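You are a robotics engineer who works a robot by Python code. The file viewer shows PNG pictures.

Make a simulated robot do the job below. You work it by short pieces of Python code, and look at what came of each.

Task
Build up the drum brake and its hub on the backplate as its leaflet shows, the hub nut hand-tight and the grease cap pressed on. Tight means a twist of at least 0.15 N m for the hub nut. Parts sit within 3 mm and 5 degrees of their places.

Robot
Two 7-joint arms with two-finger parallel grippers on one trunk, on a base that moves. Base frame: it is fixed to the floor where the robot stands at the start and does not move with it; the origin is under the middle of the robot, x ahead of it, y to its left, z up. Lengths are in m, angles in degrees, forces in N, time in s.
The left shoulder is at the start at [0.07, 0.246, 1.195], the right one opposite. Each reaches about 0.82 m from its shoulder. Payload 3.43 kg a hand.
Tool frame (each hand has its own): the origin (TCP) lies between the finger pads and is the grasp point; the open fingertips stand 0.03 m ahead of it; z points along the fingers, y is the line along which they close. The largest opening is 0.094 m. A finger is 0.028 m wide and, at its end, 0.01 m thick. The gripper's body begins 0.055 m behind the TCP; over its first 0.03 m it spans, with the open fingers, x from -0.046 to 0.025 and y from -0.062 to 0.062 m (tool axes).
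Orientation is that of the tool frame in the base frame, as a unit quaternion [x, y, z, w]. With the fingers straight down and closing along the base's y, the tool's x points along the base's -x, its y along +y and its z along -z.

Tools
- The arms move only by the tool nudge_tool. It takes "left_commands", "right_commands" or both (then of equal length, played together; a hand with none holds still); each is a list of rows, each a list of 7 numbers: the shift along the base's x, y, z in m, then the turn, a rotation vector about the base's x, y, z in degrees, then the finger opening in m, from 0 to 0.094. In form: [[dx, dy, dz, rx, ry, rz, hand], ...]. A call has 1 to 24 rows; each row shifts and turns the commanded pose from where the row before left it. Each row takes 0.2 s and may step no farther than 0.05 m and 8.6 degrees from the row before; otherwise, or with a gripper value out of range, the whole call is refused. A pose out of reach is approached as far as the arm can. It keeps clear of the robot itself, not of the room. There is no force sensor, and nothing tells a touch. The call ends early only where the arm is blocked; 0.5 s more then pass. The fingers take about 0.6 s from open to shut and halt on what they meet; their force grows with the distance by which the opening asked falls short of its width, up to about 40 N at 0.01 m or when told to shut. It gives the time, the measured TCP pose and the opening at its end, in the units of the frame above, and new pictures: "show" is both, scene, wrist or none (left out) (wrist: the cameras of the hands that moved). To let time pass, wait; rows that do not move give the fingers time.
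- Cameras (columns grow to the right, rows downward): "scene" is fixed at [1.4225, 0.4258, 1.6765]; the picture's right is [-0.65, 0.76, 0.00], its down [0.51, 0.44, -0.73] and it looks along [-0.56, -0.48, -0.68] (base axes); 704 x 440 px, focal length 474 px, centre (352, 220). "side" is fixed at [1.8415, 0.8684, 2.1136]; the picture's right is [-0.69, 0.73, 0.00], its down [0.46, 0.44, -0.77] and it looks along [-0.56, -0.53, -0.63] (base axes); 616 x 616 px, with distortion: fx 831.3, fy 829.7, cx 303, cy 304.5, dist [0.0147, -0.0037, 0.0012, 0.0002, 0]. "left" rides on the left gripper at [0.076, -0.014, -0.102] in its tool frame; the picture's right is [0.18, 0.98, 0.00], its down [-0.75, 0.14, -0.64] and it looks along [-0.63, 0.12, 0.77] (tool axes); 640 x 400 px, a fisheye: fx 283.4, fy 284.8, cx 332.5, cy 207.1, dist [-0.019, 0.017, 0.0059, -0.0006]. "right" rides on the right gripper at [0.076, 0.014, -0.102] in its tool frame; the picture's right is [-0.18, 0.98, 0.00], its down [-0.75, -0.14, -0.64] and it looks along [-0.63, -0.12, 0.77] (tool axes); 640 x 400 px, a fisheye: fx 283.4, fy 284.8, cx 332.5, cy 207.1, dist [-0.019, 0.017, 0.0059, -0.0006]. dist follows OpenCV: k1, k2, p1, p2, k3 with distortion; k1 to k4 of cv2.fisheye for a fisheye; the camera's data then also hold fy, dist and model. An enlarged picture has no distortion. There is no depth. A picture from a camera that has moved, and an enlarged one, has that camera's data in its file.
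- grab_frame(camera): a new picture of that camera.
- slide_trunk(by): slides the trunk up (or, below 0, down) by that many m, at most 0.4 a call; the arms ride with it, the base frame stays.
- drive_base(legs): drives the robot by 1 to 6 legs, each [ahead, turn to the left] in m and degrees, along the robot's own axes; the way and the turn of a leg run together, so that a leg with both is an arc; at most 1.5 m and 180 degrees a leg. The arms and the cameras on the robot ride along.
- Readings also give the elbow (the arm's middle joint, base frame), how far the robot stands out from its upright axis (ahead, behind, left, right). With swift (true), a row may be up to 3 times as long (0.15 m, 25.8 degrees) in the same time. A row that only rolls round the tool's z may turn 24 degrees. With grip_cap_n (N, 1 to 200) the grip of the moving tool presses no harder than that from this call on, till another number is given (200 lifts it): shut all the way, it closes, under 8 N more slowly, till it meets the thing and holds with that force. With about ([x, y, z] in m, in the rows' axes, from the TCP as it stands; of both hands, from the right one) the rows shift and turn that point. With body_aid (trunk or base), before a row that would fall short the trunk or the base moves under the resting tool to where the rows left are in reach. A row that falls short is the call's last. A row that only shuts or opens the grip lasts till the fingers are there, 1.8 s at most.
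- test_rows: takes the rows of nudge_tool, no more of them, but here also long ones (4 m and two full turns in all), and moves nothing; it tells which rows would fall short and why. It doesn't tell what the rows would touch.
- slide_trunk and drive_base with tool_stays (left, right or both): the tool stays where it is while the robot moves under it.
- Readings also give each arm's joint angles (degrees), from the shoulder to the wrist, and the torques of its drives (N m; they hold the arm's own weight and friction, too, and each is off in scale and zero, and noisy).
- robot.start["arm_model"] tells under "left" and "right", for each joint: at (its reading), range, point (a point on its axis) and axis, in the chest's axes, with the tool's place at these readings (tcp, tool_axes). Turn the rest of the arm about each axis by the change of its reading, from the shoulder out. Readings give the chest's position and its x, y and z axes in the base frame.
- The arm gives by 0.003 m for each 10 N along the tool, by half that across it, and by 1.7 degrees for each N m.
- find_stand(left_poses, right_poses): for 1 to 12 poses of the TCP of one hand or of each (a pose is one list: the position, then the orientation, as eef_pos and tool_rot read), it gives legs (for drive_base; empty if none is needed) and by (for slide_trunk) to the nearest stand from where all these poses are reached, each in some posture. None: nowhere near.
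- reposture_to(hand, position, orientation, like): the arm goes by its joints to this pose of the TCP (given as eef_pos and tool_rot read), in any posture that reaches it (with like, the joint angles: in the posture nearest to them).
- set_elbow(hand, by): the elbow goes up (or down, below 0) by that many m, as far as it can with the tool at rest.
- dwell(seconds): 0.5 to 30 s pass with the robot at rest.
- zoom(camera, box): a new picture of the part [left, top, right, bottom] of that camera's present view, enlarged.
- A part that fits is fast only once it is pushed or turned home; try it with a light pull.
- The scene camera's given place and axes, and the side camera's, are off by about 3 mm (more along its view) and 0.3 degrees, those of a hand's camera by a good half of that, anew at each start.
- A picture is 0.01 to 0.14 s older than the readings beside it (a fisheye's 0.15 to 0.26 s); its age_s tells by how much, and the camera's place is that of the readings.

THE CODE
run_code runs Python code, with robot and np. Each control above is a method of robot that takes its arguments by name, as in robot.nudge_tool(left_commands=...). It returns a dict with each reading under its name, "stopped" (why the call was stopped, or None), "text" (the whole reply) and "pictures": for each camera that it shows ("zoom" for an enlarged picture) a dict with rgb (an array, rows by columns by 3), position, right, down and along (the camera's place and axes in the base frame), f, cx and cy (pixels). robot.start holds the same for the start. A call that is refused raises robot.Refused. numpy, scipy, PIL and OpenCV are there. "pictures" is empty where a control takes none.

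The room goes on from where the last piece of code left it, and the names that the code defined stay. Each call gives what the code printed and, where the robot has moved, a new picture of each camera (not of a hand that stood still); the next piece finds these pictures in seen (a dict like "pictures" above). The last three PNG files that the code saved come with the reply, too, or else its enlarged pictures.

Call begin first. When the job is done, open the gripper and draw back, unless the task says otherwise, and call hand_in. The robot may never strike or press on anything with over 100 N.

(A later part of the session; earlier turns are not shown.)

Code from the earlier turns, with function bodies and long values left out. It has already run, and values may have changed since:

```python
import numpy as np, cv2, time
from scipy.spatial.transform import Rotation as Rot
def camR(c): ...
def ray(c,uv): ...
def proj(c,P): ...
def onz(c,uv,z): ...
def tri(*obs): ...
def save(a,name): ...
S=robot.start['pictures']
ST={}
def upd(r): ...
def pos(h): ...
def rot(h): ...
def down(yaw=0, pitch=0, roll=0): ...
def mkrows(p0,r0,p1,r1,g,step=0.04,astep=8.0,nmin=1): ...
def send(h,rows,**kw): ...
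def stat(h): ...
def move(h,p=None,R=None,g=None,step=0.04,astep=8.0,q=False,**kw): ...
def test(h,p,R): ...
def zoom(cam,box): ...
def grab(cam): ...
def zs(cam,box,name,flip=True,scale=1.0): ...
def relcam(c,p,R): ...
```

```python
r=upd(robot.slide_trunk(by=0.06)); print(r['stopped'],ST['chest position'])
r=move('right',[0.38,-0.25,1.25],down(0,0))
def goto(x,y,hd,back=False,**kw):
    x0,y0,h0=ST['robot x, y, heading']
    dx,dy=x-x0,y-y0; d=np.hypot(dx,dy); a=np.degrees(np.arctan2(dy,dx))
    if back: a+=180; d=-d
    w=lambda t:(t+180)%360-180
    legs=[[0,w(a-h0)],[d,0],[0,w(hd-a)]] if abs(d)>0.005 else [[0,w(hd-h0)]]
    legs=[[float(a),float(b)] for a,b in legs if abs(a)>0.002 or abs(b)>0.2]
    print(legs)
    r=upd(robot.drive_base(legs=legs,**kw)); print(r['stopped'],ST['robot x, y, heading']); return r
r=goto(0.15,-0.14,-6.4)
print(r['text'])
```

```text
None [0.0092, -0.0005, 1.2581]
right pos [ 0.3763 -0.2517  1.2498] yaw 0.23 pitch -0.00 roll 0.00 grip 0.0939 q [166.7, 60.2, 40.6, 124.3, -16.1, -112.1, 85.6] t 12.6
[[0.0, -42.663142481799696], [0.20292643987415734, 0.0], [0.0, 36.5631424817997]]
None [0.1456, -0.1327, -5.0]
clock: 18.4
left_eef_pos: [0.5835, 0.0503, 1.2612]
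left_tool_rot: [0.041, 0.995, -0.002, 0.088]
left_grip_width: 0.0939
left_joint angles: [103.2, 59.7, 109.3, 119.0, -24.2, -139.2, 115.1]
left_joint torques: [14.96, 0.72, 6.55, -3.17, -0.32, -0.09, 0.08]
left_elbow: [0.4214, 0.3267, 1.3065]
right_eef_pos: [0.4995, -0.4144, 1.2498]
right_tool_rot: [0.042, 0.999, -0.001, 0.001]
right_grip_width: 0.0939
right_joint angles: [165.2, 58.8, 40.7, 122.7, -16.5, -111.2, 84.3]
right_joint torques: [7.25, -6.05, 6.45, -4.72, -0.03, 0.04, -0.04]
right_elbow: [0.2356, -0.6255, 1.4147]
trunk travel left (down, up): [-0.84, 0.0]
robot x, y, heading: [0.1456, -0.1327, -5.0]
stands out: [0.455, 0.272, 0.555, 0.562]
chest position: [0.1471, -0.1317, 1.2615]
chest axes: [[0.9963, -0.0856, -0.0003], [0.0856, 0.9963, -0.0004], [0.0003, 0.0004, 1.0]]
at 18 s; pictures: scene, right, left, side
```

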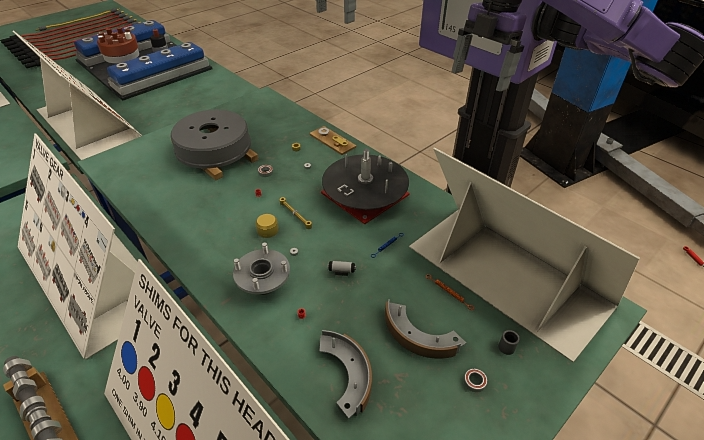

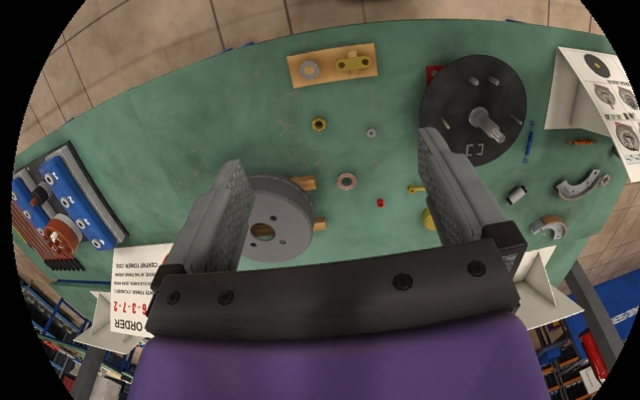

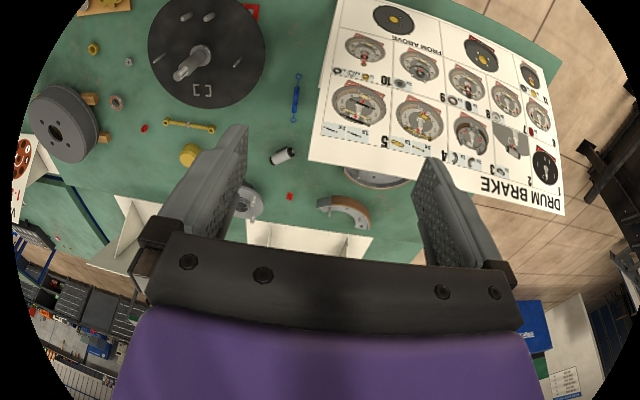

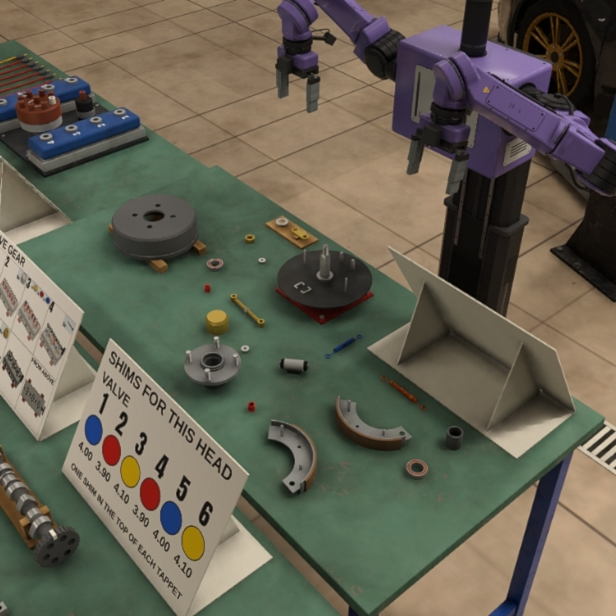

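```python
lib3 = r'''
from scipy.optimize import least_squares
AM=robot.start['arm_model']
def chest():
    A=np.array(ST['chest axes'],float).T
    u,s,vt=np.linalg.svd(A); return np.array(ST['chest position'],float),u@vt
def rodr(a,t):
    K=np.array([[0,-a[2],a[1]],[a[2],0,-a[0]],[-a[1],a[0],0]]); return np.eye(3)+np.sin(t)*K+(1-np.cos(t))*K@K
_A={h:dict(at=np.array(AM[h]['at']),pt=np.array(AM[h]['point']),ax=np.array(AM[h]['axis'])/np.linalg.norm(AM[h]['axis'],axis=1)[:,None],tcp=np.array(AM[h]['tcp']),R=Rot.from_matrix(np.array(AM[h]['tool_axes']).T).as_matrix(),rng=np.array(AM[h]['range'])) for h in AM}
def fk(h,q,ch=None,jac=False):
    m=_A[h]; t,R=chest() if ch is None else ch
    P=[];AX=[]
    for i in range(7):
        p=R@m['pt'][i]+t; a=R@m['ax'][i]; P.append(p); AX.append(a)
        Q=rodr(a,np.radians(q[i]-m['at'][i])); R=Q@R; t=Q@(t-p)+p
    p=R@m['tcp']+t; RR=R@m['R']; P=np.array(P); AX=np.array(AX)
    if jac: return p,RR,P,np.r_[np.cross(AX,p-P).T,AX.T]
    return p,RR,P
def ik(h,p,R,q0,ch=None,it=60):
    m=_A[h]; q=np.array(q0,float); Rm=R.as_matrix(); ch=chest() if ch is None else ch
    for k in range(it):
        pp,RR,P,J=fk(h,q,ch,True)
        e=np.r_[np.array(p)-pp,0.2*Rot.from_matrix(Rm@RR.T).as_rotvec()]
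        if np.linalg.norm(e)<2e-5: break
        J=J.copy(); J[3:]*=0.2
        dq=np.degrees(J.T@np.linalg.solve(J@J.T+2e-4*np.eye(6),e)); dq*=min(1,20/np.abs(dq).max())
        q=np.clip(q+dq,m['rng'][:,0],m['rng'][:,1])
    return q,np.linalg.norm(e),P
def margin(h,q):
    r=_A[h]['rng']; return np.minimum(q-r[:,0],r[:,1]-q)
def iks(h,p,R,ch=None,n=40,show=6,seed=0):
    rs=np.random.RandomState(seed); r=_A[h]['rng']; out=[]
    for i in range(n):
        q,e,P=ik(h,p,R,rs.uniform(r[:,0],r[:,1]),ch)
        if e<5e-4: out.append((margin(h,q).min(),q,P[3]))
    out.sort(key=lambda x:-x[0])
    for m_,q,el in out[:show]: print('  margin %.0f'%m_,np.round(q),'elbow',el.round(3))
    if not out and show: print('  no ik')
    return out
def chest_at(x,y,hd,z=1.26):
    return np.array([x,y,z]),Rot.from_euler('z',hd,degrees=True).as_matrix()
def Q(h): return np.array(ST[h+'_joint angles'],float)
'''
open('lib3.py','w').write(lib3); exec(lib3)
for h in ['left','right']:
    p,RR,P=fk(h,Q(h)); print(p-pos(h),(Rot.from_matrix(RR)*rot(h).inv()).as_rotvec(degrees=True),P[3],ST[h+'_elbow'])
for h in ['left','right']:
  for yaw in [-96,-6,84,174]:
    print(h,yaw); o=iks(h,[0.64,-0.19,0.95],down(yaw),show=3)
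```

```text
[-0.0086  0.0013  0.0036] [-0.0678 -0.3781 -0.0098] [0.4113 0.3296 1.3101] [0.4214, 0.3267, 1.3065]
[-0.0102  0.0019  0.0033] [-0.0592 -0.3669  0.0394] [ 0.2289 -0.6243  1.4167] [0.2356, -0.6255, 1.4147]
left -96
  margin 35 [ 78.  12.  85.  78. -71. -97.   6.] elbow [0.513 0.115 1.198]
  margin 35 [ 81.  12.  81.  78.  55.  94. 129.] elbow [0.515 0.113 1.212]
  margin 34 [ 64.  11. 103.  78.  28. 112. 116.] elbow [0.495 0.113 1.143]
left -6
  margin 32 [  91.    9.   69.   78.   72.   82. -137.] elbow [0.519 0.101 1.255]
  margin 32 [  92.    9.   67.   78.   74.   81. -136.] elbow [0.519 0.1   1.259]
  margin 31 [ 93.   8.  66.  78. -59. -80.  89.] elbow [0.519 0.098 1.264]
left 84
  margin 35 [ 75.  12.  88.  78.  47. 100. -55.] elbow [0.51  0.116 1.189]
  margin 34 [ 64.  11. 102.  78.  28. 112. -63.] elbow [0.495 0.113 1.144]
  margin 32 [ 90.   9.  70.  78.  71.  83. -47.] elbow [0.519 0.103 1.251]
left 174
  margin 35 [ 70.  12.  95.  78.  38. 105.  32.] elbow [0.504 0.116 1.168]
  margin 34 [81. 11. 81. 78. 57. 93. 39.] elbow [0.516 0.113 1.215]
  margin 34 [ 66.  11. 100.  78.  32. 109.  28.] elbow [0.498 0.114 1.152]
right -96
  margin 41 [ 76.  18.  87.  83.  48.  98. -53.] elbow [ 0.457 -0.466  1.194]
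  margin 40 [ 65.  17. 102.  83.  30. 111. -61.] elbow [ 0.442 -0.461  1.147]
  margin 38 [ 91.  15.  69.  83.  70.  82. -45.] elbow [ 0.468 -0.455  1.255]
right -6
  margin 37 [ 93.  14.  65.  83. -60. -79.  91.] elbow [ 0.469 -0.45   1.268]
  margin 37 [  94.   14.   65.   83.   75.   79. -134.] elbow [ 0.47  -0.449  1.269]
  margin 37 [  90.   15.   70.   83.   69.   83. -135.] elbow [ 0.468 -0.456  1.252]
right 84
  margin 41 [ 75.  18.  89.  83. -72. -99.   8.] elbow [ 0.456 -0.466  1.19 ]
  margin 40 [ 81.  17.  82.  83.  55.  94. 130.] elbow [ 0.461 -0.465  1.212]
  margin 40 [ 63.  17. 104.  83.  27. 113. 117.] elbow [ 0.439 -0.459  1.139]
right 174
  margin 41 [ 70.  18.  95.  83.  39. 105.  33.] elbow [ 0.45  -0.465  1.169]
  margin 40 [ 67.  17.  99.  83.  34. 108.  31.] elbow [ 0.446 -0.463  1.157]
  margin 40 [81. 17. 81. 83. 55. 93. 40.] elbow [ 0.462 -0.465  1.214]
at 18 s; pictures: none, as the robot has not moved
```

```python
import pickle
r=upd(robot.set_elbow(hand='right',by=-0.12)); stat('right'); print(ST['right_elbow'])
SHOTS=[]
def wait(s=0.5): return upd(robot.dwell(seconds=s))
def shot(h,boxes=([190,0,450,260],[20,10,260,250],[400,0,640,240]),tag=''):
    wait(0.5)
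    d=dict(h=h,p=pos(h),R=rot(h),q=Q(h),full=grab(h),z=[zoom(h,b) for b in boxes],tag=tag,base=ST['robot x, y, heading'])
    SHOTS.append(d); return d
plan=[([0.58,-0.36,1.15],-6,0,0),([0.58,-0.30,1.10],-6,-10,0),([0.60,-0.28,1.10],-50,0,0),([0.60,-0.36,1.06],30,5,0),([0.63,-0.36,1.08],84,0,0),([0.66,-0.30,1.12],84,-15,0),([0.68,-0.33,1.10],130,0,0),([0.68,-0.30,1.12],174,0,0),([0.66,-0.25,1.10],215,0,0)]
for p,y,pt,rl in plan:
    r=move('right',p,down(y,pt,rl))
    if r['stopped']: break
    shot('right')
def sheet(ims,cols,size=None,name='a.png'):
    ims=[i['rgb'] if isinstance(i,dict) else i for i in ims]
    if size: ims=[cv2.resize(np.ascontiguousarray(i),size,interpolation=cv2.INTER_AREA) for i in ims]
    while len(ims)%cols: ims.append(np.zeros_like(ims[0]))
    save(np.vstack([np.hstack(ims[i:i+cols]) for i in range(0,len(ims),cols)]),name)
sheet([s['full'] for s in SHOTS],3,(426,266))
```

```text
right pos [ 0.4987 -0.4138  1.2489] yaw -4.81 pitch 0.12 roll -0.11 grip 0.0939 q [103.4, 67.4, 108.7, 122.7, -7.7, -147.8, 120.6] t 20.3
[0.3019, -0.6528, 1.3005]
right pos [ 0.5781 -0.361   1.1496] yaw -5.84 pitch -0.00 roll 0.00 grip 0.0939 q [85.5, 52.5, 108.3, 113.6, -38.2, -132.0, 110.4] t 21.7
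right pos [ 0.5851 -0.3002  1.0999] yaw -6.11 pitch -10.10 roll -0.08 grip 0.0939 q [82.5, 40.0, 103.4, 104.2, -36.5, -131.1, 114.0] t 24.0
right pos [ 0.5963 -0.2812  1.1008] yaw -50.31 pitch 0.10 roll -0.21 grip 0.0939 q [90.1, 39.6, 95.6, 108.1, -48.7, -117.5, 153.3] t 26.8
right pos [ 0.5978 -0.359   1.0613] yaw 30.40 pitch 4.79 roll 0.13 grip 0.0939 q [67.8, 52.7, 114.3, 114.4, -61.1, -119.1, 62.9] t 30.3
right pos [ 0.6317 -0.3611  1.0785] yaw 84.08 pitch 0.07 roll 0.25 grip 0.0939 q [67.4, 43.7, 119.2, 102.7, -53.3, -134.4, 13.9] t 32.7
right pos [ 0.6613 -0.2998  1.1192] yaw 84.03 pitch -14.88 roll -0.04 grip 0.0939 q [89.8, 26.5, 97.0, 87.9, -42.3, -142.2, 26.2] t 34.8
right pos [ 0.6778 -0.3301  1.101 ] yaw 130.05 pitch -0.31 roll -0.15 grip 0.0939 q [74.3, 33.5, 115.6, 89.6, -53.8, -134.8, -33.6] t 37.9
right pos [ 0.6819 -0.2994  1.1223] yaw 173.93 pitch 0.10 roll 0.35 grip 0.0939 q [78.3, 28.3, 114.6, 86.1, -49.1, -138.8, -72.2] t 40.0
right pos [ 0.6602 -0.2493  1.0982] yaw -144.72 pitch 0.29 roll -0.21 grip 0.0939 q [74.3, 23.9, 114.7, 89.9, -52.7, -137.6, -107.4] t 42.1
at 43 s; pictures: scene, right, side, a.png
```

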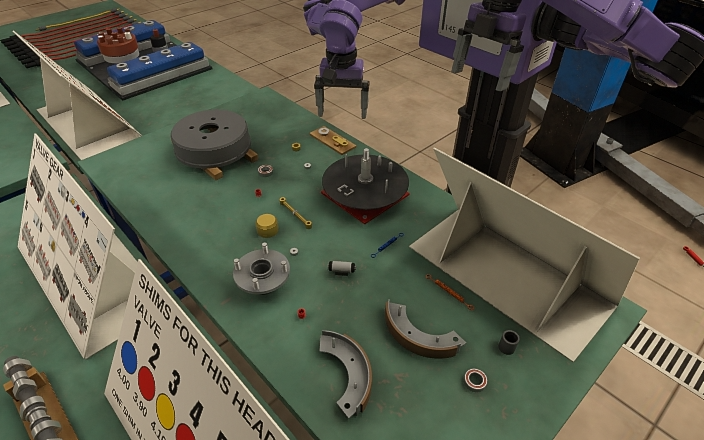

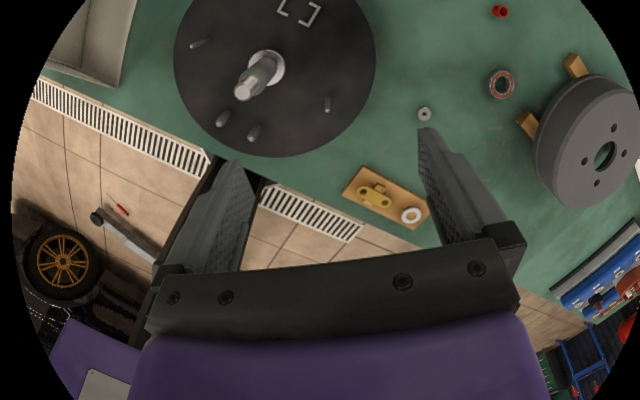

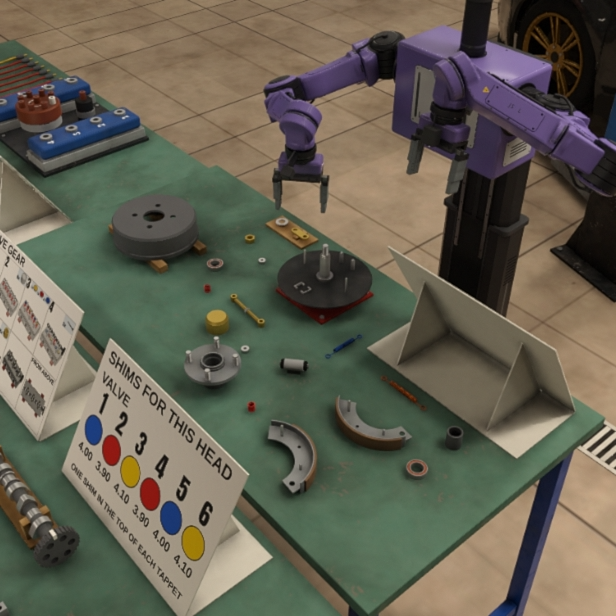

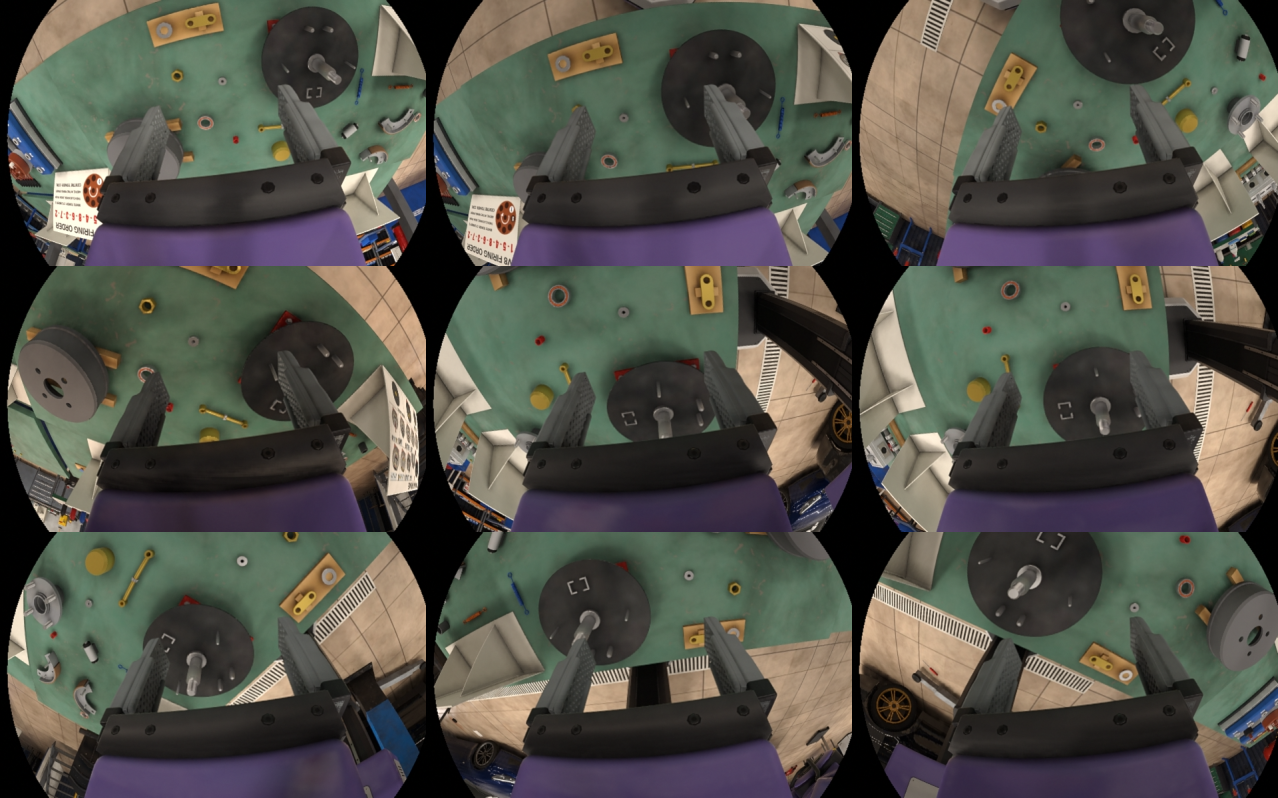

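```python
z=zs('right',[170,0,380,170],'a.png',flip=False,scale=1.4)
z=zs('right',[335,155,440,240],'b.png',flip=False)
def ortho(c,x0,x1,y0,y1,z,res):
    # picture: up=+x, left=+y
    xs=np.arange(x1,x0,-res); ys=np.arange(y1,y0,-res)
    X,Y=np.meshgrid(xs,ys,indexing='ij'); P=np.stack([X,Y,np.full_like(X,z)],-1).reshape(-1,3)
    q=(P-np.array(c['position']))@camR(c)
    if c.get('model'): uv=proj(c,P)
    else: uv=np.c_[q[:,0]/q[:,2]*c['f']+c['cx'],q[:,1]/q[:,2]*c['f']+c['cy']]
    uv[q[:,2]<0.01]=-100
    uv=uv.reshape(X.shape+(2,)).astype(np.float32)
    return cv2.remap(c['rgb'],uv[...,0],uv[...,1],cv2.INTER_LINEAR)
sheet([ortho(SHOTS[i]['z'][0],0.45,0.85,-0.6,-0.2,0.855,0.0008) for i in (0,1,2,3)],2,None,'c.png')
```

```text
at 43 s; pictures: a.png, b.png, c.png
```

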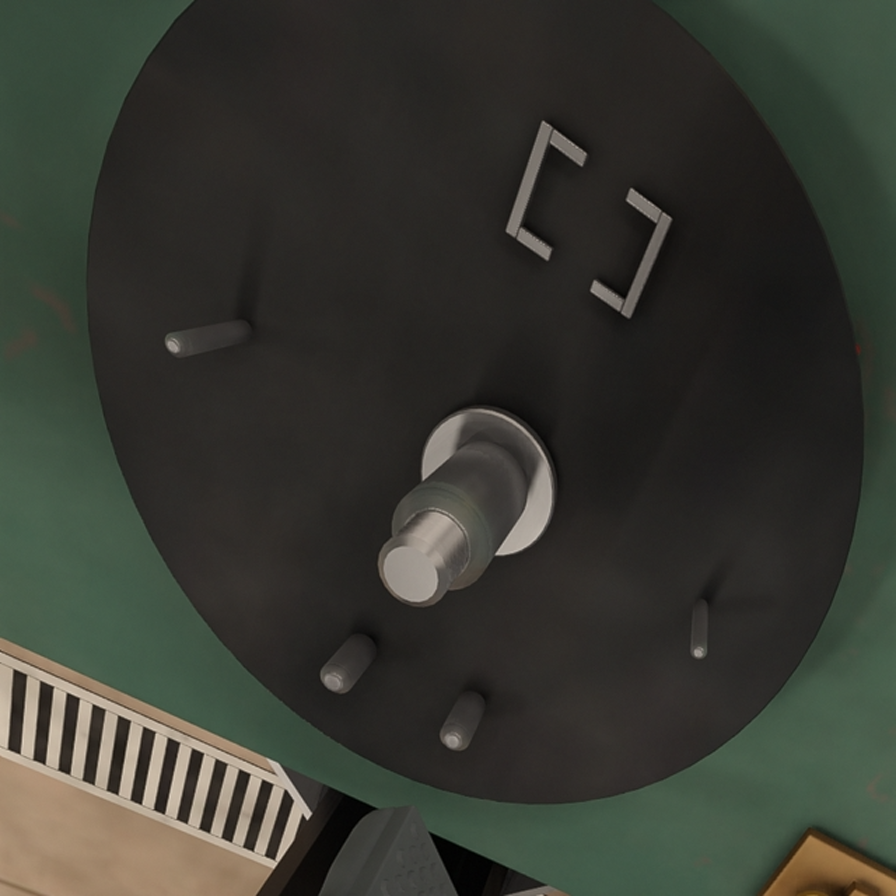

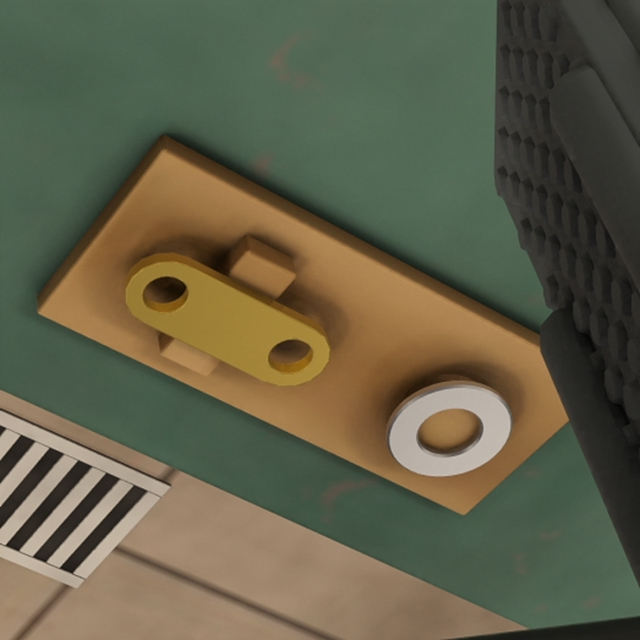

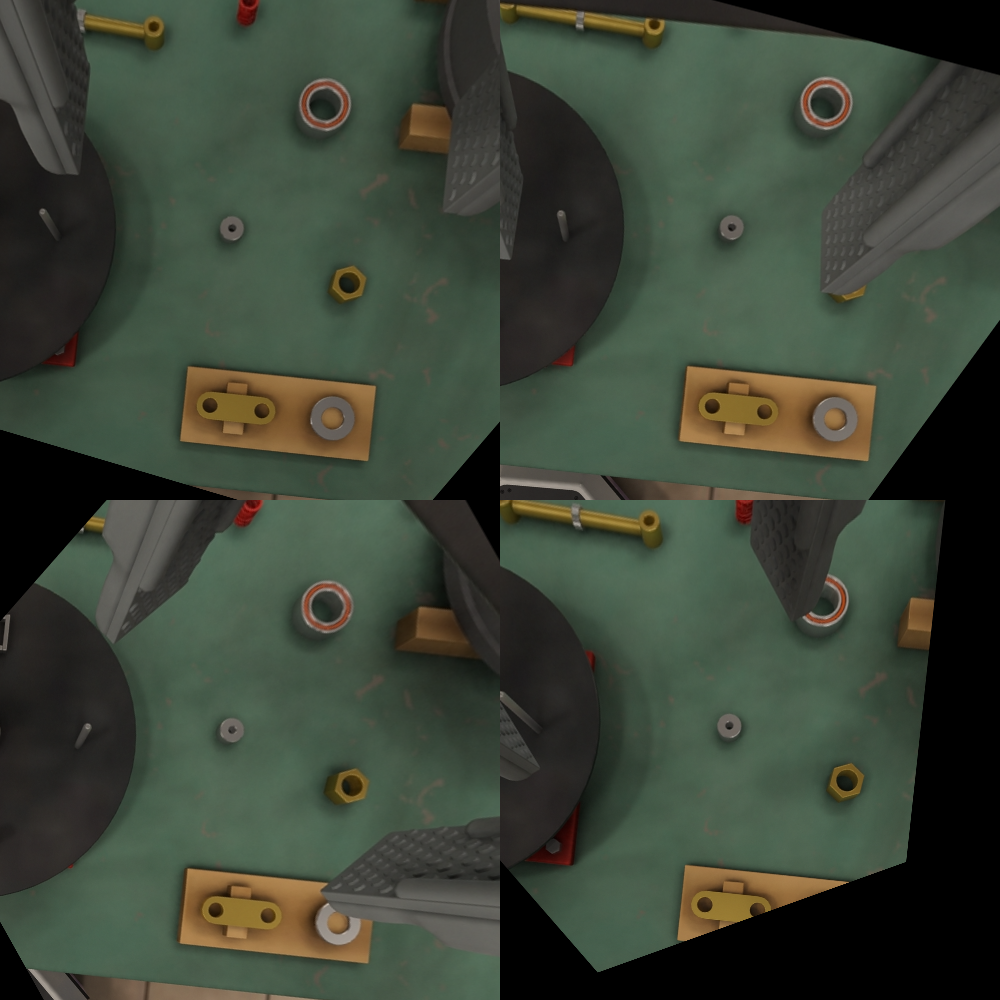

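```python
for s in SHOTS: print(relcam(s['full'],s['p'],s['R']))
# keep own record of the commanded pose from now on
LOG=[]
_send=send
def send(h,rows,**kw):
    r=_send(h,rows,**kw); LOG.append((h,np.array(rows),pos(h),rot(h))); return r
move('right',[0.62,-0.40,1.15],down(130)); move('right',[0.56,-0.52,1.17],down(45))
print(ST['left_elbow'])
plan=[([0.60,-0.10,1.2],-6,0,0),([0.58,-0.22,1.10],-6,-5,0),([0.66,-0.18,1.12],-6,5,0),([0.62,-0.25,1.10],-50,0,0),([0.66,-0.22,1.10],-96,0,0),([0.66,-0.25,1.14],-96,-15,0),([0.68,-0.25,1.10],-140,0,0),([0.68,-0.26,1.12],-186,0,0),([0.66,-0.20,1.14],-96,15,0)]
for p,y,pt,rl in plan:
    r=move('left',p,down(y,pt,rl))
    if r['stopped']: break
    shot('left')
sheet([s['full'] for s in SHOTS[9:]],3,(426,266))
```

```text
(array([ 0.0749,  0.0132, -0.1014]), array([-29.0031, -35.061 ,  96.0069]))
(array([ 0.0768,  0.0143, -0.1027]), array([-28.9672, -34.9732,  95.9434]))
(array([ 0.0755,  0.015 , -0.1025]), array([-29.0468, -34.7342,  95.9566]))
(array([ 0.076 ,  0.0128, -0.1016]), array([-29.0788, -34.8402,  95.9415]))
(array([ 0.0768,  0.0146, -0.1021]), array([-29.1063, -34.9602,  95.968 ]))
(array([ 0.076 ,  0.0143, -0.1028]), array([-29.0703, -34.9026,  95.8363]))
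(array([ 0.0755,  0.0146, -0.1031]), array([-28.9758, -34.9544,  96.1122]))
(array([ 0.0769,  0.0135, -0.1015]), array([-29.0704, -34.9313,  96.1671]))
(array([ 0.0737,  0.014 , -0.104 ]), array([-29.0254, -34.9866,  96.1213]))
right pos [ 0.6206 -0.4023  1.1495] yaw 129.84 pitch -0.15 roll 0.06 grip 0.0939 q [89.8, 53.6, 102.7, 103.9, -41.3, -128.2, -38.2] t 45.5
right pos [ 0.5606 -0.5193  1.1687] yaw 45.18 pitch -0.32 roll 0.13 grip 0.0939 q [107.9, 75.6, 87.2, 111.1, -34.7, -128.1, 32.0] t 48.3
[0.4215, 0.325, 1.3094]
left pos [ 0.5992 -0.0993  1.1989] yaw -5.96 pitch -0.13 roll 0.22 grip 0.0939 q [98.8, 31.2, 102.2, 102.3, -29.9, -132.5, 121.1] t 49.9
left pos [ 0.5804 -0.2215  1.1011] yaw -5.96 pitch -5.40 roll 0.06 grip 0.0939 q [87.4, 10.1, 98.1, 88.7, -45.2, -122.4, 120.3] t 51.8
left pos [ 0.6604 -0.1782  1.1178] yaw -5.95 pitch 5.18 roll -0.30 grip 0.0939 q [86.9, 15.8, 102.0, 86.0, -56.1, -122.7, 110.1] t 54.0
left pos [ 0.619  -0.2509  1.0993] yaw -50.16 pitch -0.20 roll 0.16 grip 0.0939 q [81.0, 1.7, 106.0, 77.4, -55.7, -129.8, 74.6] t 56.2
left pos [ 0.6624 -0.2179  1.1001] yaw -96.16 pitch 0.16 roll 0.01 grip 0.0939 q [76.8, 3.3, 114.0, 73.5, -57.9, -137.5, 25.1] t 58.3
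left pos [ 0.6589 -0.2518  1.1412] yaw -95.66 pitch -15.04 roll -0.18 grip 0.0939 q [94.3, -11.0, 96.3, 52.7, -41.3, -142.6, 27.5] t 59.8
left pos [ 0.6814 -0.2495  1.0989] yaw -140.27 pitch -0.00 roll 0.00 grip 0.0939 q [80.3, -3.8, 110.2, 60.0, -63.0, -128.8, -29.1] t 62.0
left pos [ 0.6808 -0.2623  1.1203] yaw 173.93 pitch 0.23 roll -0.10 grip 0.0939 q [80.6, -7.9, 115.8, 56.3, -62.7, -135.7, -71.7] t 64.4
left pos [ 0.6605 -0.1993  1.1402] yaw -96.13 pitch 14.80 roll -0.02 grip 0.0939 q [86.2, 17.8, 106.1, 84.0, -52.8, -111.0, 10.7] t 67.8
at 68 s; pictures: scene, right, left, side, a.png
```

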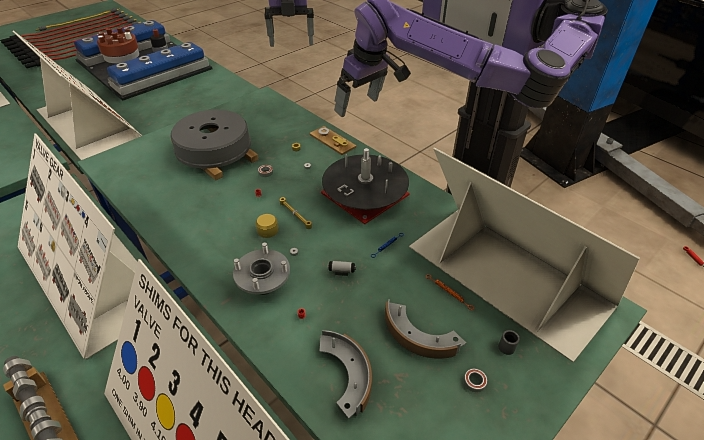

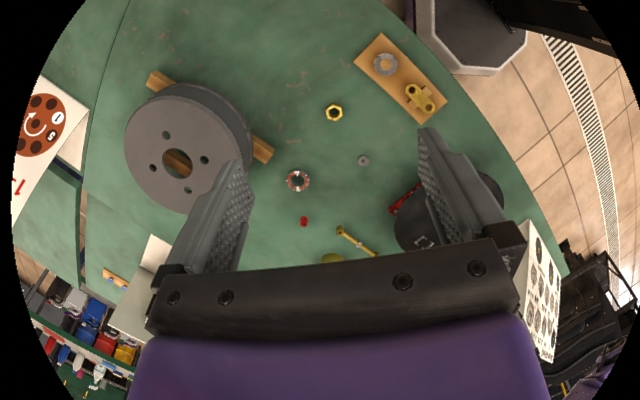

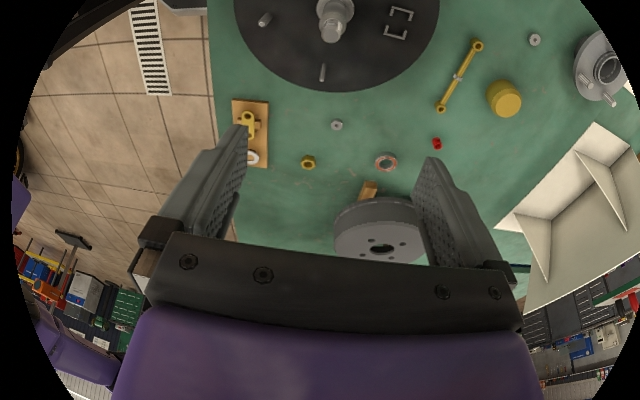

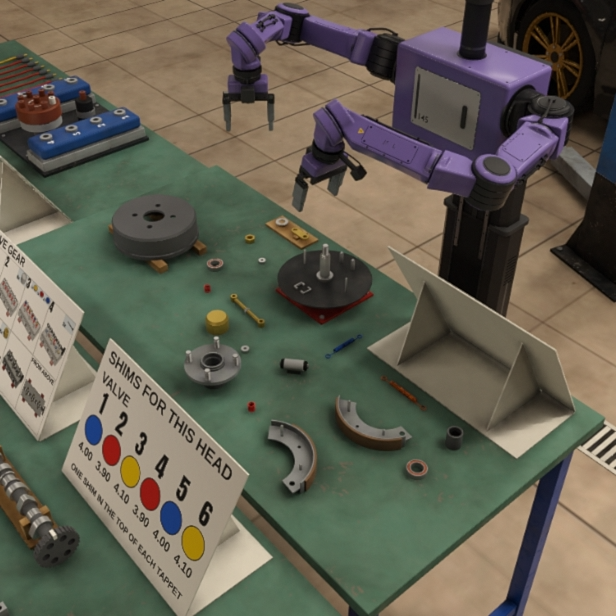

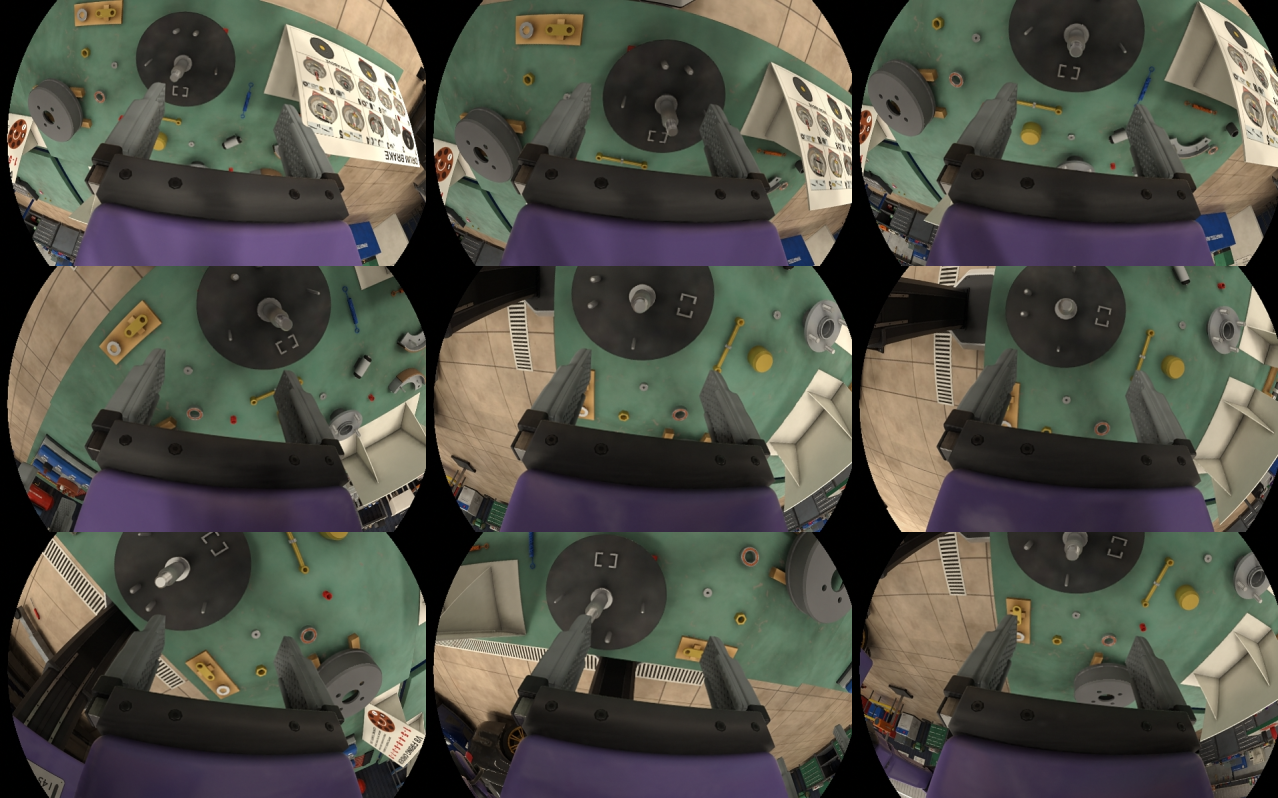

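```python
lib4 = r'''
from scipy import ndimage as ndi
def grid_uv(c,P):
    sh=P.shape[:-1]; P=P.reshape(-1,3)
    q=(P-np.array(c['position']))@camR(c)
    if c.get('model'): uv=proj(c,P)
    else: uv=np.c_[q[:,0]/q[:,2]*c['f']+c['cx'],q[:,1]/q[:,2]*c['f']+c['cy']]
    uv[q[:,2]<0.01]=-100
    return uv.reshape(sh+(2,)).astype(np.float32)
def ortho(c,x0,x1,y0,y1,z,res):
    xs=np.arange(x1,x0,-res); ys=np.arange(y1,y0,-res)
    X,Y=np.meshgrid(xs,ys,indexing='ij'); uv=grid_uv(c,np.stack([X,Y,np.full_like(X,z)],-1))
    return cv2.remap(c['rgb'],uv[...,0],uv[...,1],cv2.INTER_LINEAR)
def tabfeat(im,res):
    f=cv2.GaussianBlur(im.astype(np.float32),(0,0),0.0005/res)+1
    r,g,b=f[...,0],f[...,1],f[...,2]
    ch=np.log(r/g); green=(ch<-0.15)&(g>b)&(g>35)
    ok=(ch<0.22)&(g>35)&(np.log(b/g)>-0.42)&(np.log(b/g)<0.0)
    k=int(0.004/res)
    ng=cv2.morphologyEx((~green).astype(np.uint8),cv2.MORPH_OPEN,np.ones((2*k+1,2*k+1),np.uint8))
    lum=np.log(g); gr=np.hypot(ndi.sobel(lum,0),ndi.sobel(lum,1))/8/(res*1000)
    bad=(ng>0)|(~ok)|(gr>0.12)
    bad=cv2.dilate(bad.astype(np.uint8),np.ones((k+1,k+1),np.uint8))>0
    w=(~bad).astype(np.float32); s=0.006/res
    lo=cv2.GaussianBlur(ch*w,(0,0),s)/(cv2.GaussianBlur(w,(0,0),s)+1e-4)
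    return ((ch-lo)*w).astype(np.float32),~bad
'''
open('lib4.py','w').write(lib4); exec(lib4)
X0,X1,Y0,Y1,RES=0.42,1.12,-0.8,0.1,0.0005
def shotortho(s,z=0.855):
    out=None
    for c in s['z']:
        o=ortho(c,X0,X1,Y0,Y1,z,RES)
        v=cv2.erode((o.max(2)>0).astype(np.uint8),np.ones((3,3),np.uint8))>0
        if out is None: out=o*v[...,None]; vv=v
        else: out[v&~vv]=o[v&~vv]; vv|=v
    return out
t=time.time()
OR=[shotortho(s) for s in SHOTS]; FE=[tabfeat(o,RES) for o in OR]; print(time.time()-t)
sheet([np.dstack([np.clip(128+FE[i][0]*600,0,255)*FE[i][1]]*3) for i in (0,3,11,15)],2,(600,467),'a.png')
```

```text
29.261435508728027
at 68 s; pictures: a.png
```

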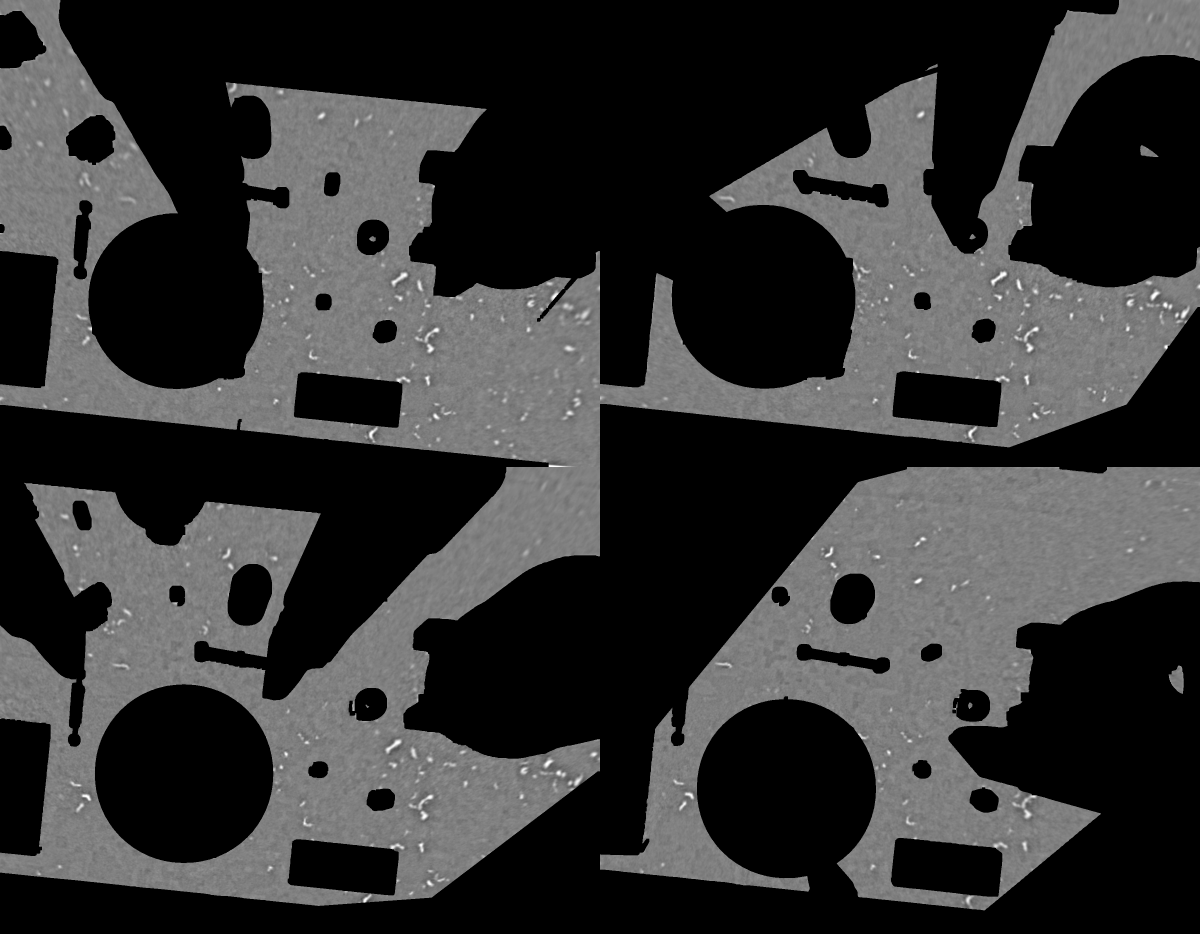

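```python
def subpix(m):
    _,mx,_,(j,i)=cv2.minMaxLoc(m)
    if i<1 or j<1 or i>m.shape[0]-2 or j>m.shape[1]-2: return None
    dj=0.5*(m[i,j-1]-m[i,j+1])/(m[i,j-1]-2*m[i,j]+m[i,j+1]); di=0.5*(m[i-1,j]-m[i+1,j])/(m[i-1,j]-2*m[i,j]+m[i+1,j])
    return i+di,j+dj,mx
HW,SW=18,14
cands=[]
for k,(f,m) in enumerate(FE):
    g=cv2.GaussianBlur(f,(0,0),1.5); e=cv2.cornerMinEigenVal(g,21)
    mm=cv2.erode(m.astype(np.uint8),np.ones((2*HW+1,2*HW+1),np.uint8))>0
    e=e*mm; pk=(e==ndi.maximum_filter(e,31))&(e>0)&(ndi.maximum_filter(g,15)>0.09)
    cp=np.array(SHOTS[k]['full']['position'])
    for i,j in zip(*np.nonzero(pk)):
        P=np.array([X1-i*RES,Y1-j*RES,0.855]); d=np.linalg.norm(P-cp)
        if d<0.48: cands.append((e[i,j]/d**4,k,i,j))
cands.sort(reverse=True); LM=[]
for c in cands:
    if all(np.hypot(c[2]-l[2],c[3]-l[3])>28 for l in LM): LM.append(c)
print(len(LM))
OBS=[]
for n,(sc,k,i,j) in enumerate(LM):
    T=FE[k][0][i-HW:i+HW+1,j-HW:j+HW+1]; ob=[]
    if T.shape!=(2*HW+1,)*2: continue
    for k2,(f,m) in enumerate(FE):
        a=HW+SW
        if i<a or j<a or i+a>=f.shape[0] or j+a>=f.shape[1]: continue
        if m[i-HW:i+HW+1,j-HW:j+HW+1].mean()<0.93: continue
        s=subpix(cv2.matchTemplate(f[i-a:i+a+1,j-a:j+a+1],T,cv2.TM_CCOEFF_NORMED))
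        if s and s[2]>0.72:
            P=np.array([X1-(i+s[0]-SW)*RES,Y1-(j+s[1]-SW)*RES,0.855]); c=SHOTS[k2]['full']
            d=camR(c).T@(P-np.array(c['position'])); 
            if np.linalg.norm(d)<0.55: ob.append((n,k2,d/np.linalg.norm(d)))
    if len(ob)>=3: OBS+=ob
ids=sorted(set(o[0] for o in OBS)); print(len(ids),len(OBS),np.bincount([o[1] for o in OBS]))
li=np.array([ids.index(o[0]) for o in OBS]); ki=np.array([o[1] for o in OBS]); D=np.array([o[2] for o in OBS])
CP=np.array([s['full']['position'] for s in SHOTS]); CR=np.array([camR(s['full']) for s in SHOTS]); HI=np.array([0 if s['h']=='right' else 1 for s in SHOTS])
def solveBA(sp,sr):
    N=len(SHOTS)
    def unpack(x):
        he=x[:12].reshape(2,6); zt=x[12]; pe=x[13:13+6*N].reshape(N,6)
        Rh=Rot.from_rotvec(he[:,3:]).as_matrix()
        p=CP+np.einsum('nij,nj->ni',CR,he[HI,:3])+pe[:,:3]
        R=Rot.from_rotvec(pe[:,3:]).as_matrix()@CR@Rh[HI]
        return he,zt,pe,p,R
    def pts(x):
        he,zt,pe,p,R=unpack(x)
        d=np.einsum('nij,nj->ni',R[ki],D); t=(zt-p[ki,2])/d[:,2]; P=p[ki]+d*t[:,None]
        w=1/t**2
        M=np.array([np.bincount(li,P[:,a]*w**2)/np.bincount(li,w**2) for a in range(2)]).T
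        return (P[:,:2]-M[li]),w,M
    def res(x):
        he,zt,pe,p,R=unpack(x); e,w,M=pts(x)
        e=(e*w[:,None]*0.1/0.0002).ravel(); e=np.sign(e)*np.sqrt(2*(np.sqrt(1+e**2)-1))
        return np.r_[e,(pe[:,:3]/sp).ravel(),(pe[:,3:]/np.radians(sr)).ravel(),(he[:,:3]/0.002).ravel(),(he[:,3:]/np.radians(0.2)).ravel()]
    x0=np.zeros(13+6*N); x0[12]=0.855
    o=least_squares(res,x0,x_scale=1e-3,diff_step=None)
    he,zt,pe,p,R=unpack(o.x); e,w,M=pts(o.x)
    cov=np.linalg.inv(o.jac.T@o.jac)
    print('cost',o.cost,'med err mm',np.median(np.abs(e))*1000,'zt',zt,'sd',np.sqrt(np.diag(cov))[:13]*1000)
    print('he mm',he[:,:3]*1000,'deg',np.degrees(he[:,3:])); print('pose err rms mm',pe[:,:3].std(0)*1000,'deg',np.degrees(pe[:,3:].std(0)))
    return he,zt,pe,p,R,M
A=solveBA(0.00005,0.005); B=solveBA(0.001,0.1)
```

```text
71
66 622 [40 33 41 44 42 45 50 37 34 12 22 30 30 37 27 33 41 24]
cost 783.4490535788494 med err mm 0.2850238956094153 zt 0.8498597196949207 sd [0.1255 0.1952 0.2299 0.3117 0.3705 0.4036 0.1664 0.2106 0.2296 0.3749 0.4075 0.3734 0.2573]
he mm [[ 0.2347 -2.7137 -2.0853]
 [-0.894   0.6223 -1.1281]] deg [[-0.1636  0.2384 -0.0892]
 [ 0.1013 -0.0866 -0.1981]]
pose err rms mm [0.1161 0.1134 0.044 ] deg [0.009  0.0085 0.0029]
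cost 52.45947261266369 med err mm 0.05854058999099632 zt 0.8499588291838135 sd [0.442  0.8615 1.0751 0.6775 1.3337 1.6139 0.4773 0.8709 1.0748 0.7282 1.3868 1.5841 1.7846]
he mm [[ 0.8704 -1.8917 -1.3367]
 [-1.1751  0.1647 -0.1709]] deg [[-0.0226  0.1052  0.0391]
 [ 0.0646 -0.0939 -0.05  ]]
pose err rms mm [0.5863 0.5645 0.5079] deg [0.0401 0.0232 0.0402]
at 68 s; pictures: none, as the robot has not moved
```

```python
he,zt,pe,Pc,Rc,M=B
for h in ['right','left']:
    idx=[i for i,s in enumerate(SHOTS) if s['h']==h]
    T=np.array([SHOTS[i]['R'].inv().apply(Pc[i]-SHOTS[i]['p']) for i in idx]); Rr=Rot.concatenate([SHOTS[i]['R'].inv()*Rot.from_matrix(Rc[i]) for i in idx])
    print(h,T.mean(0),T.std(0))
    for i in idx:
        s=SHOTS[i]; Rt=Rot.from_matrix(Rc[i])*Rr.mean().inv(); pt=Pc[i]-Rt.apply(T.mean(0))
        print('eef noise',((s['p']-pt)*1000).round(2),(s['R']*Rt.inv()).as_rotvec(degrees=True).round(2),'cam noise',(-pe[i,:3]*1000).round(2),np.degrees(-pe[i,3:]).round(2), s['base'])
```

```text
right [ 0.078   0.0153 -0.1022] [0.0006 0.0004 0.0007]
eef noise [-0.51  0.58 -0.2 ] [0.04 0.05 0.06] cam noise [ 0.41 -0.48 -1.17] [-0.07  0.01  0.01] [0.1456, -0.1327, -5.0]
eef noise [ 1.38 -0.25 -0.07] [ 0.09 -0.04 -0.06] cam noise [ 0.43 -0.04  0.41] [ 0.01 -0.02 -0.01] [0.1456, -0.1327, -5.0]
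eef noise [-0.27 -0.23 -0.25] [-0.07  0.01 -0.09] cam noise [ 0.81  0.22 -0.25] [0.07 0.   0.02] [0.1456, -0.1327, -5.0]
eef noise [-0.12  0.56  0.9 ] [-0.08 -0.05 -0.08] cam noise [ 0.31 -0.37  0.1 ] [-0.06 -0.01  0.02] [0.1456, -0.1327, -5.0]
eef noise [0.66 0.51 0.69] [-0.06  0.03 -0.03] cam noise [ 0.02 -0.25  0.44] [0.01 0.03 0.  ] [0.1456, -0.1327, -5.0]
eef noise [ 0.34 -0.77 -0.21] [-0.01 -0.01 -0.12] cam noise [ 0.01 -0.74  0.2 ] [ 0.01 -0.    0.05] [0.1456, -0.1327, -5.0]
eef noise [-0.05 -0.58 -0.16] [-0.01  0.08  0.08] cam noise [-0.47 -0.58  0.52] [-0.02  0.04 -0.04] [0.1456, -0.1327, -5.0]
eef noise [0.08 0.05 0.78] [ 0.07 -0.04  0.08] cam noise [ 1.17  0.44 -0.09] [ 0.01 -0.01 -0.07] [0.1456, -0.1327, -5.0]
eef noise [ 0.44  0.26 -1.52] [-0.    0.03  0.14] cam noise [-1.4  -0.73  0.01] [-0.01  0.05  0.01] [0.1456, -0.1327, -5.0]
left [ 0.0764 -0.0153 -0.1026] [0.0007 0.0011 0.0005]
eef noise [ 1.41 -1.11  0.94] [ 0.09 -0.08 -0.09] cam noise [-0.21 -0.63 -0.21] [-0.05  0.02 -0.01] [0.1456, -0.1327, -5.0]
eef noise [ 0.87 -1.47  0.52] [ 0.19  0.1  -0.01] cam noise [ 0.51  0.51 -0.11] [ 0.07 -0.01 -0.08] [0.1456, -0.1327, -5.0]
eef noise [-0.62 -0.9   0.14] [-0.09 -0.06  0.  ] cam noise [ 0.42  1.   -0.24] [0.01 0.01 0.01] [0.1456, -0.1327, -5.0]
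eef noise [-0.37  0.23 -0.06] [-0.    0.02  0.07] cam noise [-0.33  0.44  0.52] [ 0.02 -0.    0.05] [0.1456, -0.1327, -5.0]
eef noise [ 1.21  0.86 -0.04] [ 0.09 -0.04 -0.02] cam noise [-0.25 -0.    0.43] [-0.04  0.02  0.09] [0.1456, -0.1327, -5.0]
eef noise [-0.34  0.4  -0.5 ] [0.02 0.13 0.04] cam noise [-0.03  0.28 -0.47] [ 0.04 -0.02 -0.03] [0.1456, -0.1327, -5.0]
eef noise [-0.24 -0.04  0.21] [ 0.01  0.01 -0.04] cam noise [-0.25  0.8  -0.34] [-0.03  0.03 -0.  ] [0.1456, -0.1327, -5.0]
eef noise [ 0.09 -1.9  -0.48] [-0.02  0.1   0.02] cam noise [-0.86 -0.66 -0.78] [-0.03  0.06  0.01] [0.1456, -0.1327, -5.0]
eef noise [ 0.93 -0.04 -0.83] [0.02 0.08 0.02] cam noise [-0.29  0.79  1.01] [ 0.05  0.04 -0.05] [0.1456, -0.1327, -5.0]
at 68 s; pictures: none, as the robot has not moved
```

```python
N=len(SHOTS); EP=np.array([s['p'] for s in SHOTS]); ER=Rot.concatenate([s['R'] for s in SHOTS])
HN={}
for k,h in enumerate(['right','left']):
    idx=[i for i,s in enumerate(SHOTS) if s['h']==h]
    HN[h]=(np.array([0.076,0.014 if k==0 else -0.014,-0.102]),Rot.concatenate([ER[i].inv()*Rot.from_matrix(CR[i]) for i in idx]).mean())
HNt=np.array([HN['right'][0],HN['left'][0]]); HNR=Rot.concatenate([HN['right'][1],HN['left'][1]])
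def unp(x):
    he=x[:12].reshape(2,6); hn=x[12:24].reshape(2,6); zt=x[24]; pe=x[25:].reshape(N,6)
    tp=EP+pe[:,:3]; tR=Rot.from_rotvec(pe[:,3:])*ER
    p=tp+tR.apply((HNt+he[:,:3])[HI]); R=tR*(HNR*Rot.from_rotvec(he[:,3:]))[HI]
    pn=tp+tR.apply((HNt+hn[:,:3])[HI]); Rn=tR*(HNR*Rot.from_rotvec(hn[:,3:]))[HI]
    return he,hn,zt,pe,p,R,pn,Rn
def pts2(p,R,zt):
    d=R[ki].apply(D); t=(zt-p[ki,2])/d[:,2]; P=p[ki]+d*t[:,None]; w=1/t**2
    M=np.array([np.bincount(li,P[:,a]*w**2)/np.bincount(li,w**2) for a in range(2)]).T
    return P[:,:2]-M[li],w,M
def res2(x):
    he,hn,zt,pe,p,R,pn,Rn=unp(x); e,w,M=pts2(p,R,zt)
    e=(e*w[:,None]*0.1/0.0001).ravel(); e=np.sign(e)*np.sqrt(2*(np.sqrt(1+e**2)-1))
    return np.r_[e,(pe[:,:3]/0.0007).ravel(),(pe[:,3:]/np.radians(0.07)).ravel(),((pn-CP)/0.0007).ravel(),((Rn*Rot.from_matrix(CR).inv()).as_rotvec()/np.radians(0.05)).ravel(),((he-hn)[:,:3]/0.0015).ravel(),((he-hn)[:,3:]/np.radians(0.15)).ravel(),(hn[:,:3]/0.0003).ravel(),(zt-0.85)/0.001]
x0=np.zeros(25+6*N); x0[24]=0.85
o=least_squares(res2,x0,x_scale=1e-3)
he,hn,ZT,pe,Pc,Rc,pn,Rn=unp(o.x); e,w,M=pts2(Pc,Rc,ZT)
print(o.cost,ZT,he[:,:3]*1000,np.degrees(he[:,3:]),hn[:,:3]*1000,np.sqrt(np.diag(np.linalg.inv(o.jac.T@o.jac)))[:25]*1000,sep='\n')
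HE={h:(HNt[k]+he[k,:3],HNR[k]*Rot.from_rotvec(he[k,3:])) for k,h in enumerate(['right','left'])}
HN={h:(HNt[k]+hn[k,:3],HNR[k]*Rot.from_rotvec(hn[k,3:])) for k,h in enumerate(['right','left'])}
def setpose(c,p,R):
    c=dict(c); Mx=R.as_matrix(); c.update(position=np.array(p),right=Mx[:,0],down=Mx[:,1],along=Mx[:,2]); return c
for i,s in enumerate(SHOTS):
    s['z']=[setpose(c,Pc[i],Rc[i]) for c in s['z']]; s['full']=setpose(s['full'],Pc[i],Rc[i])
OR=[shotortho(s,ZT) for s in SHOTS]; FE=[tabfeat(o,RES) for o in OR]
xs=np.arange(X1,X0,-RES); ys=np.arange(Y1,Y0,-RES); XX,YY=np.meshgrid(xs,ys,indexing='ij')
num=0;den=0
for i,(f,m) in enumerate(FE):
    d2=(XX-Pc[i,0])**2+(YY-Pc[i,1])**2+(Pc[i,2]-ZT)**2
    w=cv2.GaussianBlur(cv2.erode(m.astype(np.uint8),np.ones((7,7),np.uint8)).astype(np.float32),(0,0),2)*m*((Pc[i,2]-ZT)/d2**1.5/10)**2
    num=num+f*w; den=den+w
MAP=(num/(den+1e-3)).astype(np.float32); MOK=den>0.15
g=cv2.GaussianBlur(MAP,(0,0),1.5); e=cv2.cornerMinEigenVal(g,21)*(cv2.erode(MOK.astype(np.uint8),np.ones((2*HW+1,2*HW+1),np.uint8),borderValue=0)>0)
pk=(e==ndi.maximum_filter(e,25))&(e>0)&(ndi.maximum_filter(g,15)>0.05)
MLM=np.array(np.nonzero(pk)).T; print(len(MLM))
im=np.dstack([np.clip(128+MAP*600,0,255)*MOK]*3).astype(np.uint8).copy()
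for i,j in MLM: cv2.rectangle(im,(int(j-HW),int(i-HW)),(int(j+HW),int(i+HW)),(255,0,0),2)
save(cv2.resize(im,None,fx=0.5,fy=0.5,interpolation=cv2.INTER_AREA),'a.png')
pickle.dump(dict(HE=HE,HN=HN,MAP=MAP,MOK=MOK,MLM=MLM,ZT=ZT),open('cal.pkl','wb'))
del OR,FE
```

```text
219.40051142926876
0.850335192900814
[[ 1.686   1.5011  0.4802]
 [-0.2104 -1.085   0.0998]]
[[-0.0255  0.0563  0.1078]
 [ 0.0736 -0.1541  0.013 ]]
[[-0.0661  0.0291 -0.1795]
 [ 0.2976 -0.06   -0.1546]]
[0.3256 0.2568 0.7128 0.4467 0.8276 0.9933 0.3185 0.27   0.7311 0.4657 0.8535 0.9758 0.2222 0.2226 0.222  0.4972 0.4972 0.4995 0.2222 0.2226 0.222  0.4972
 0.4972 0.4995 0.6948]
104
at 68 s; pictures: a.png
```

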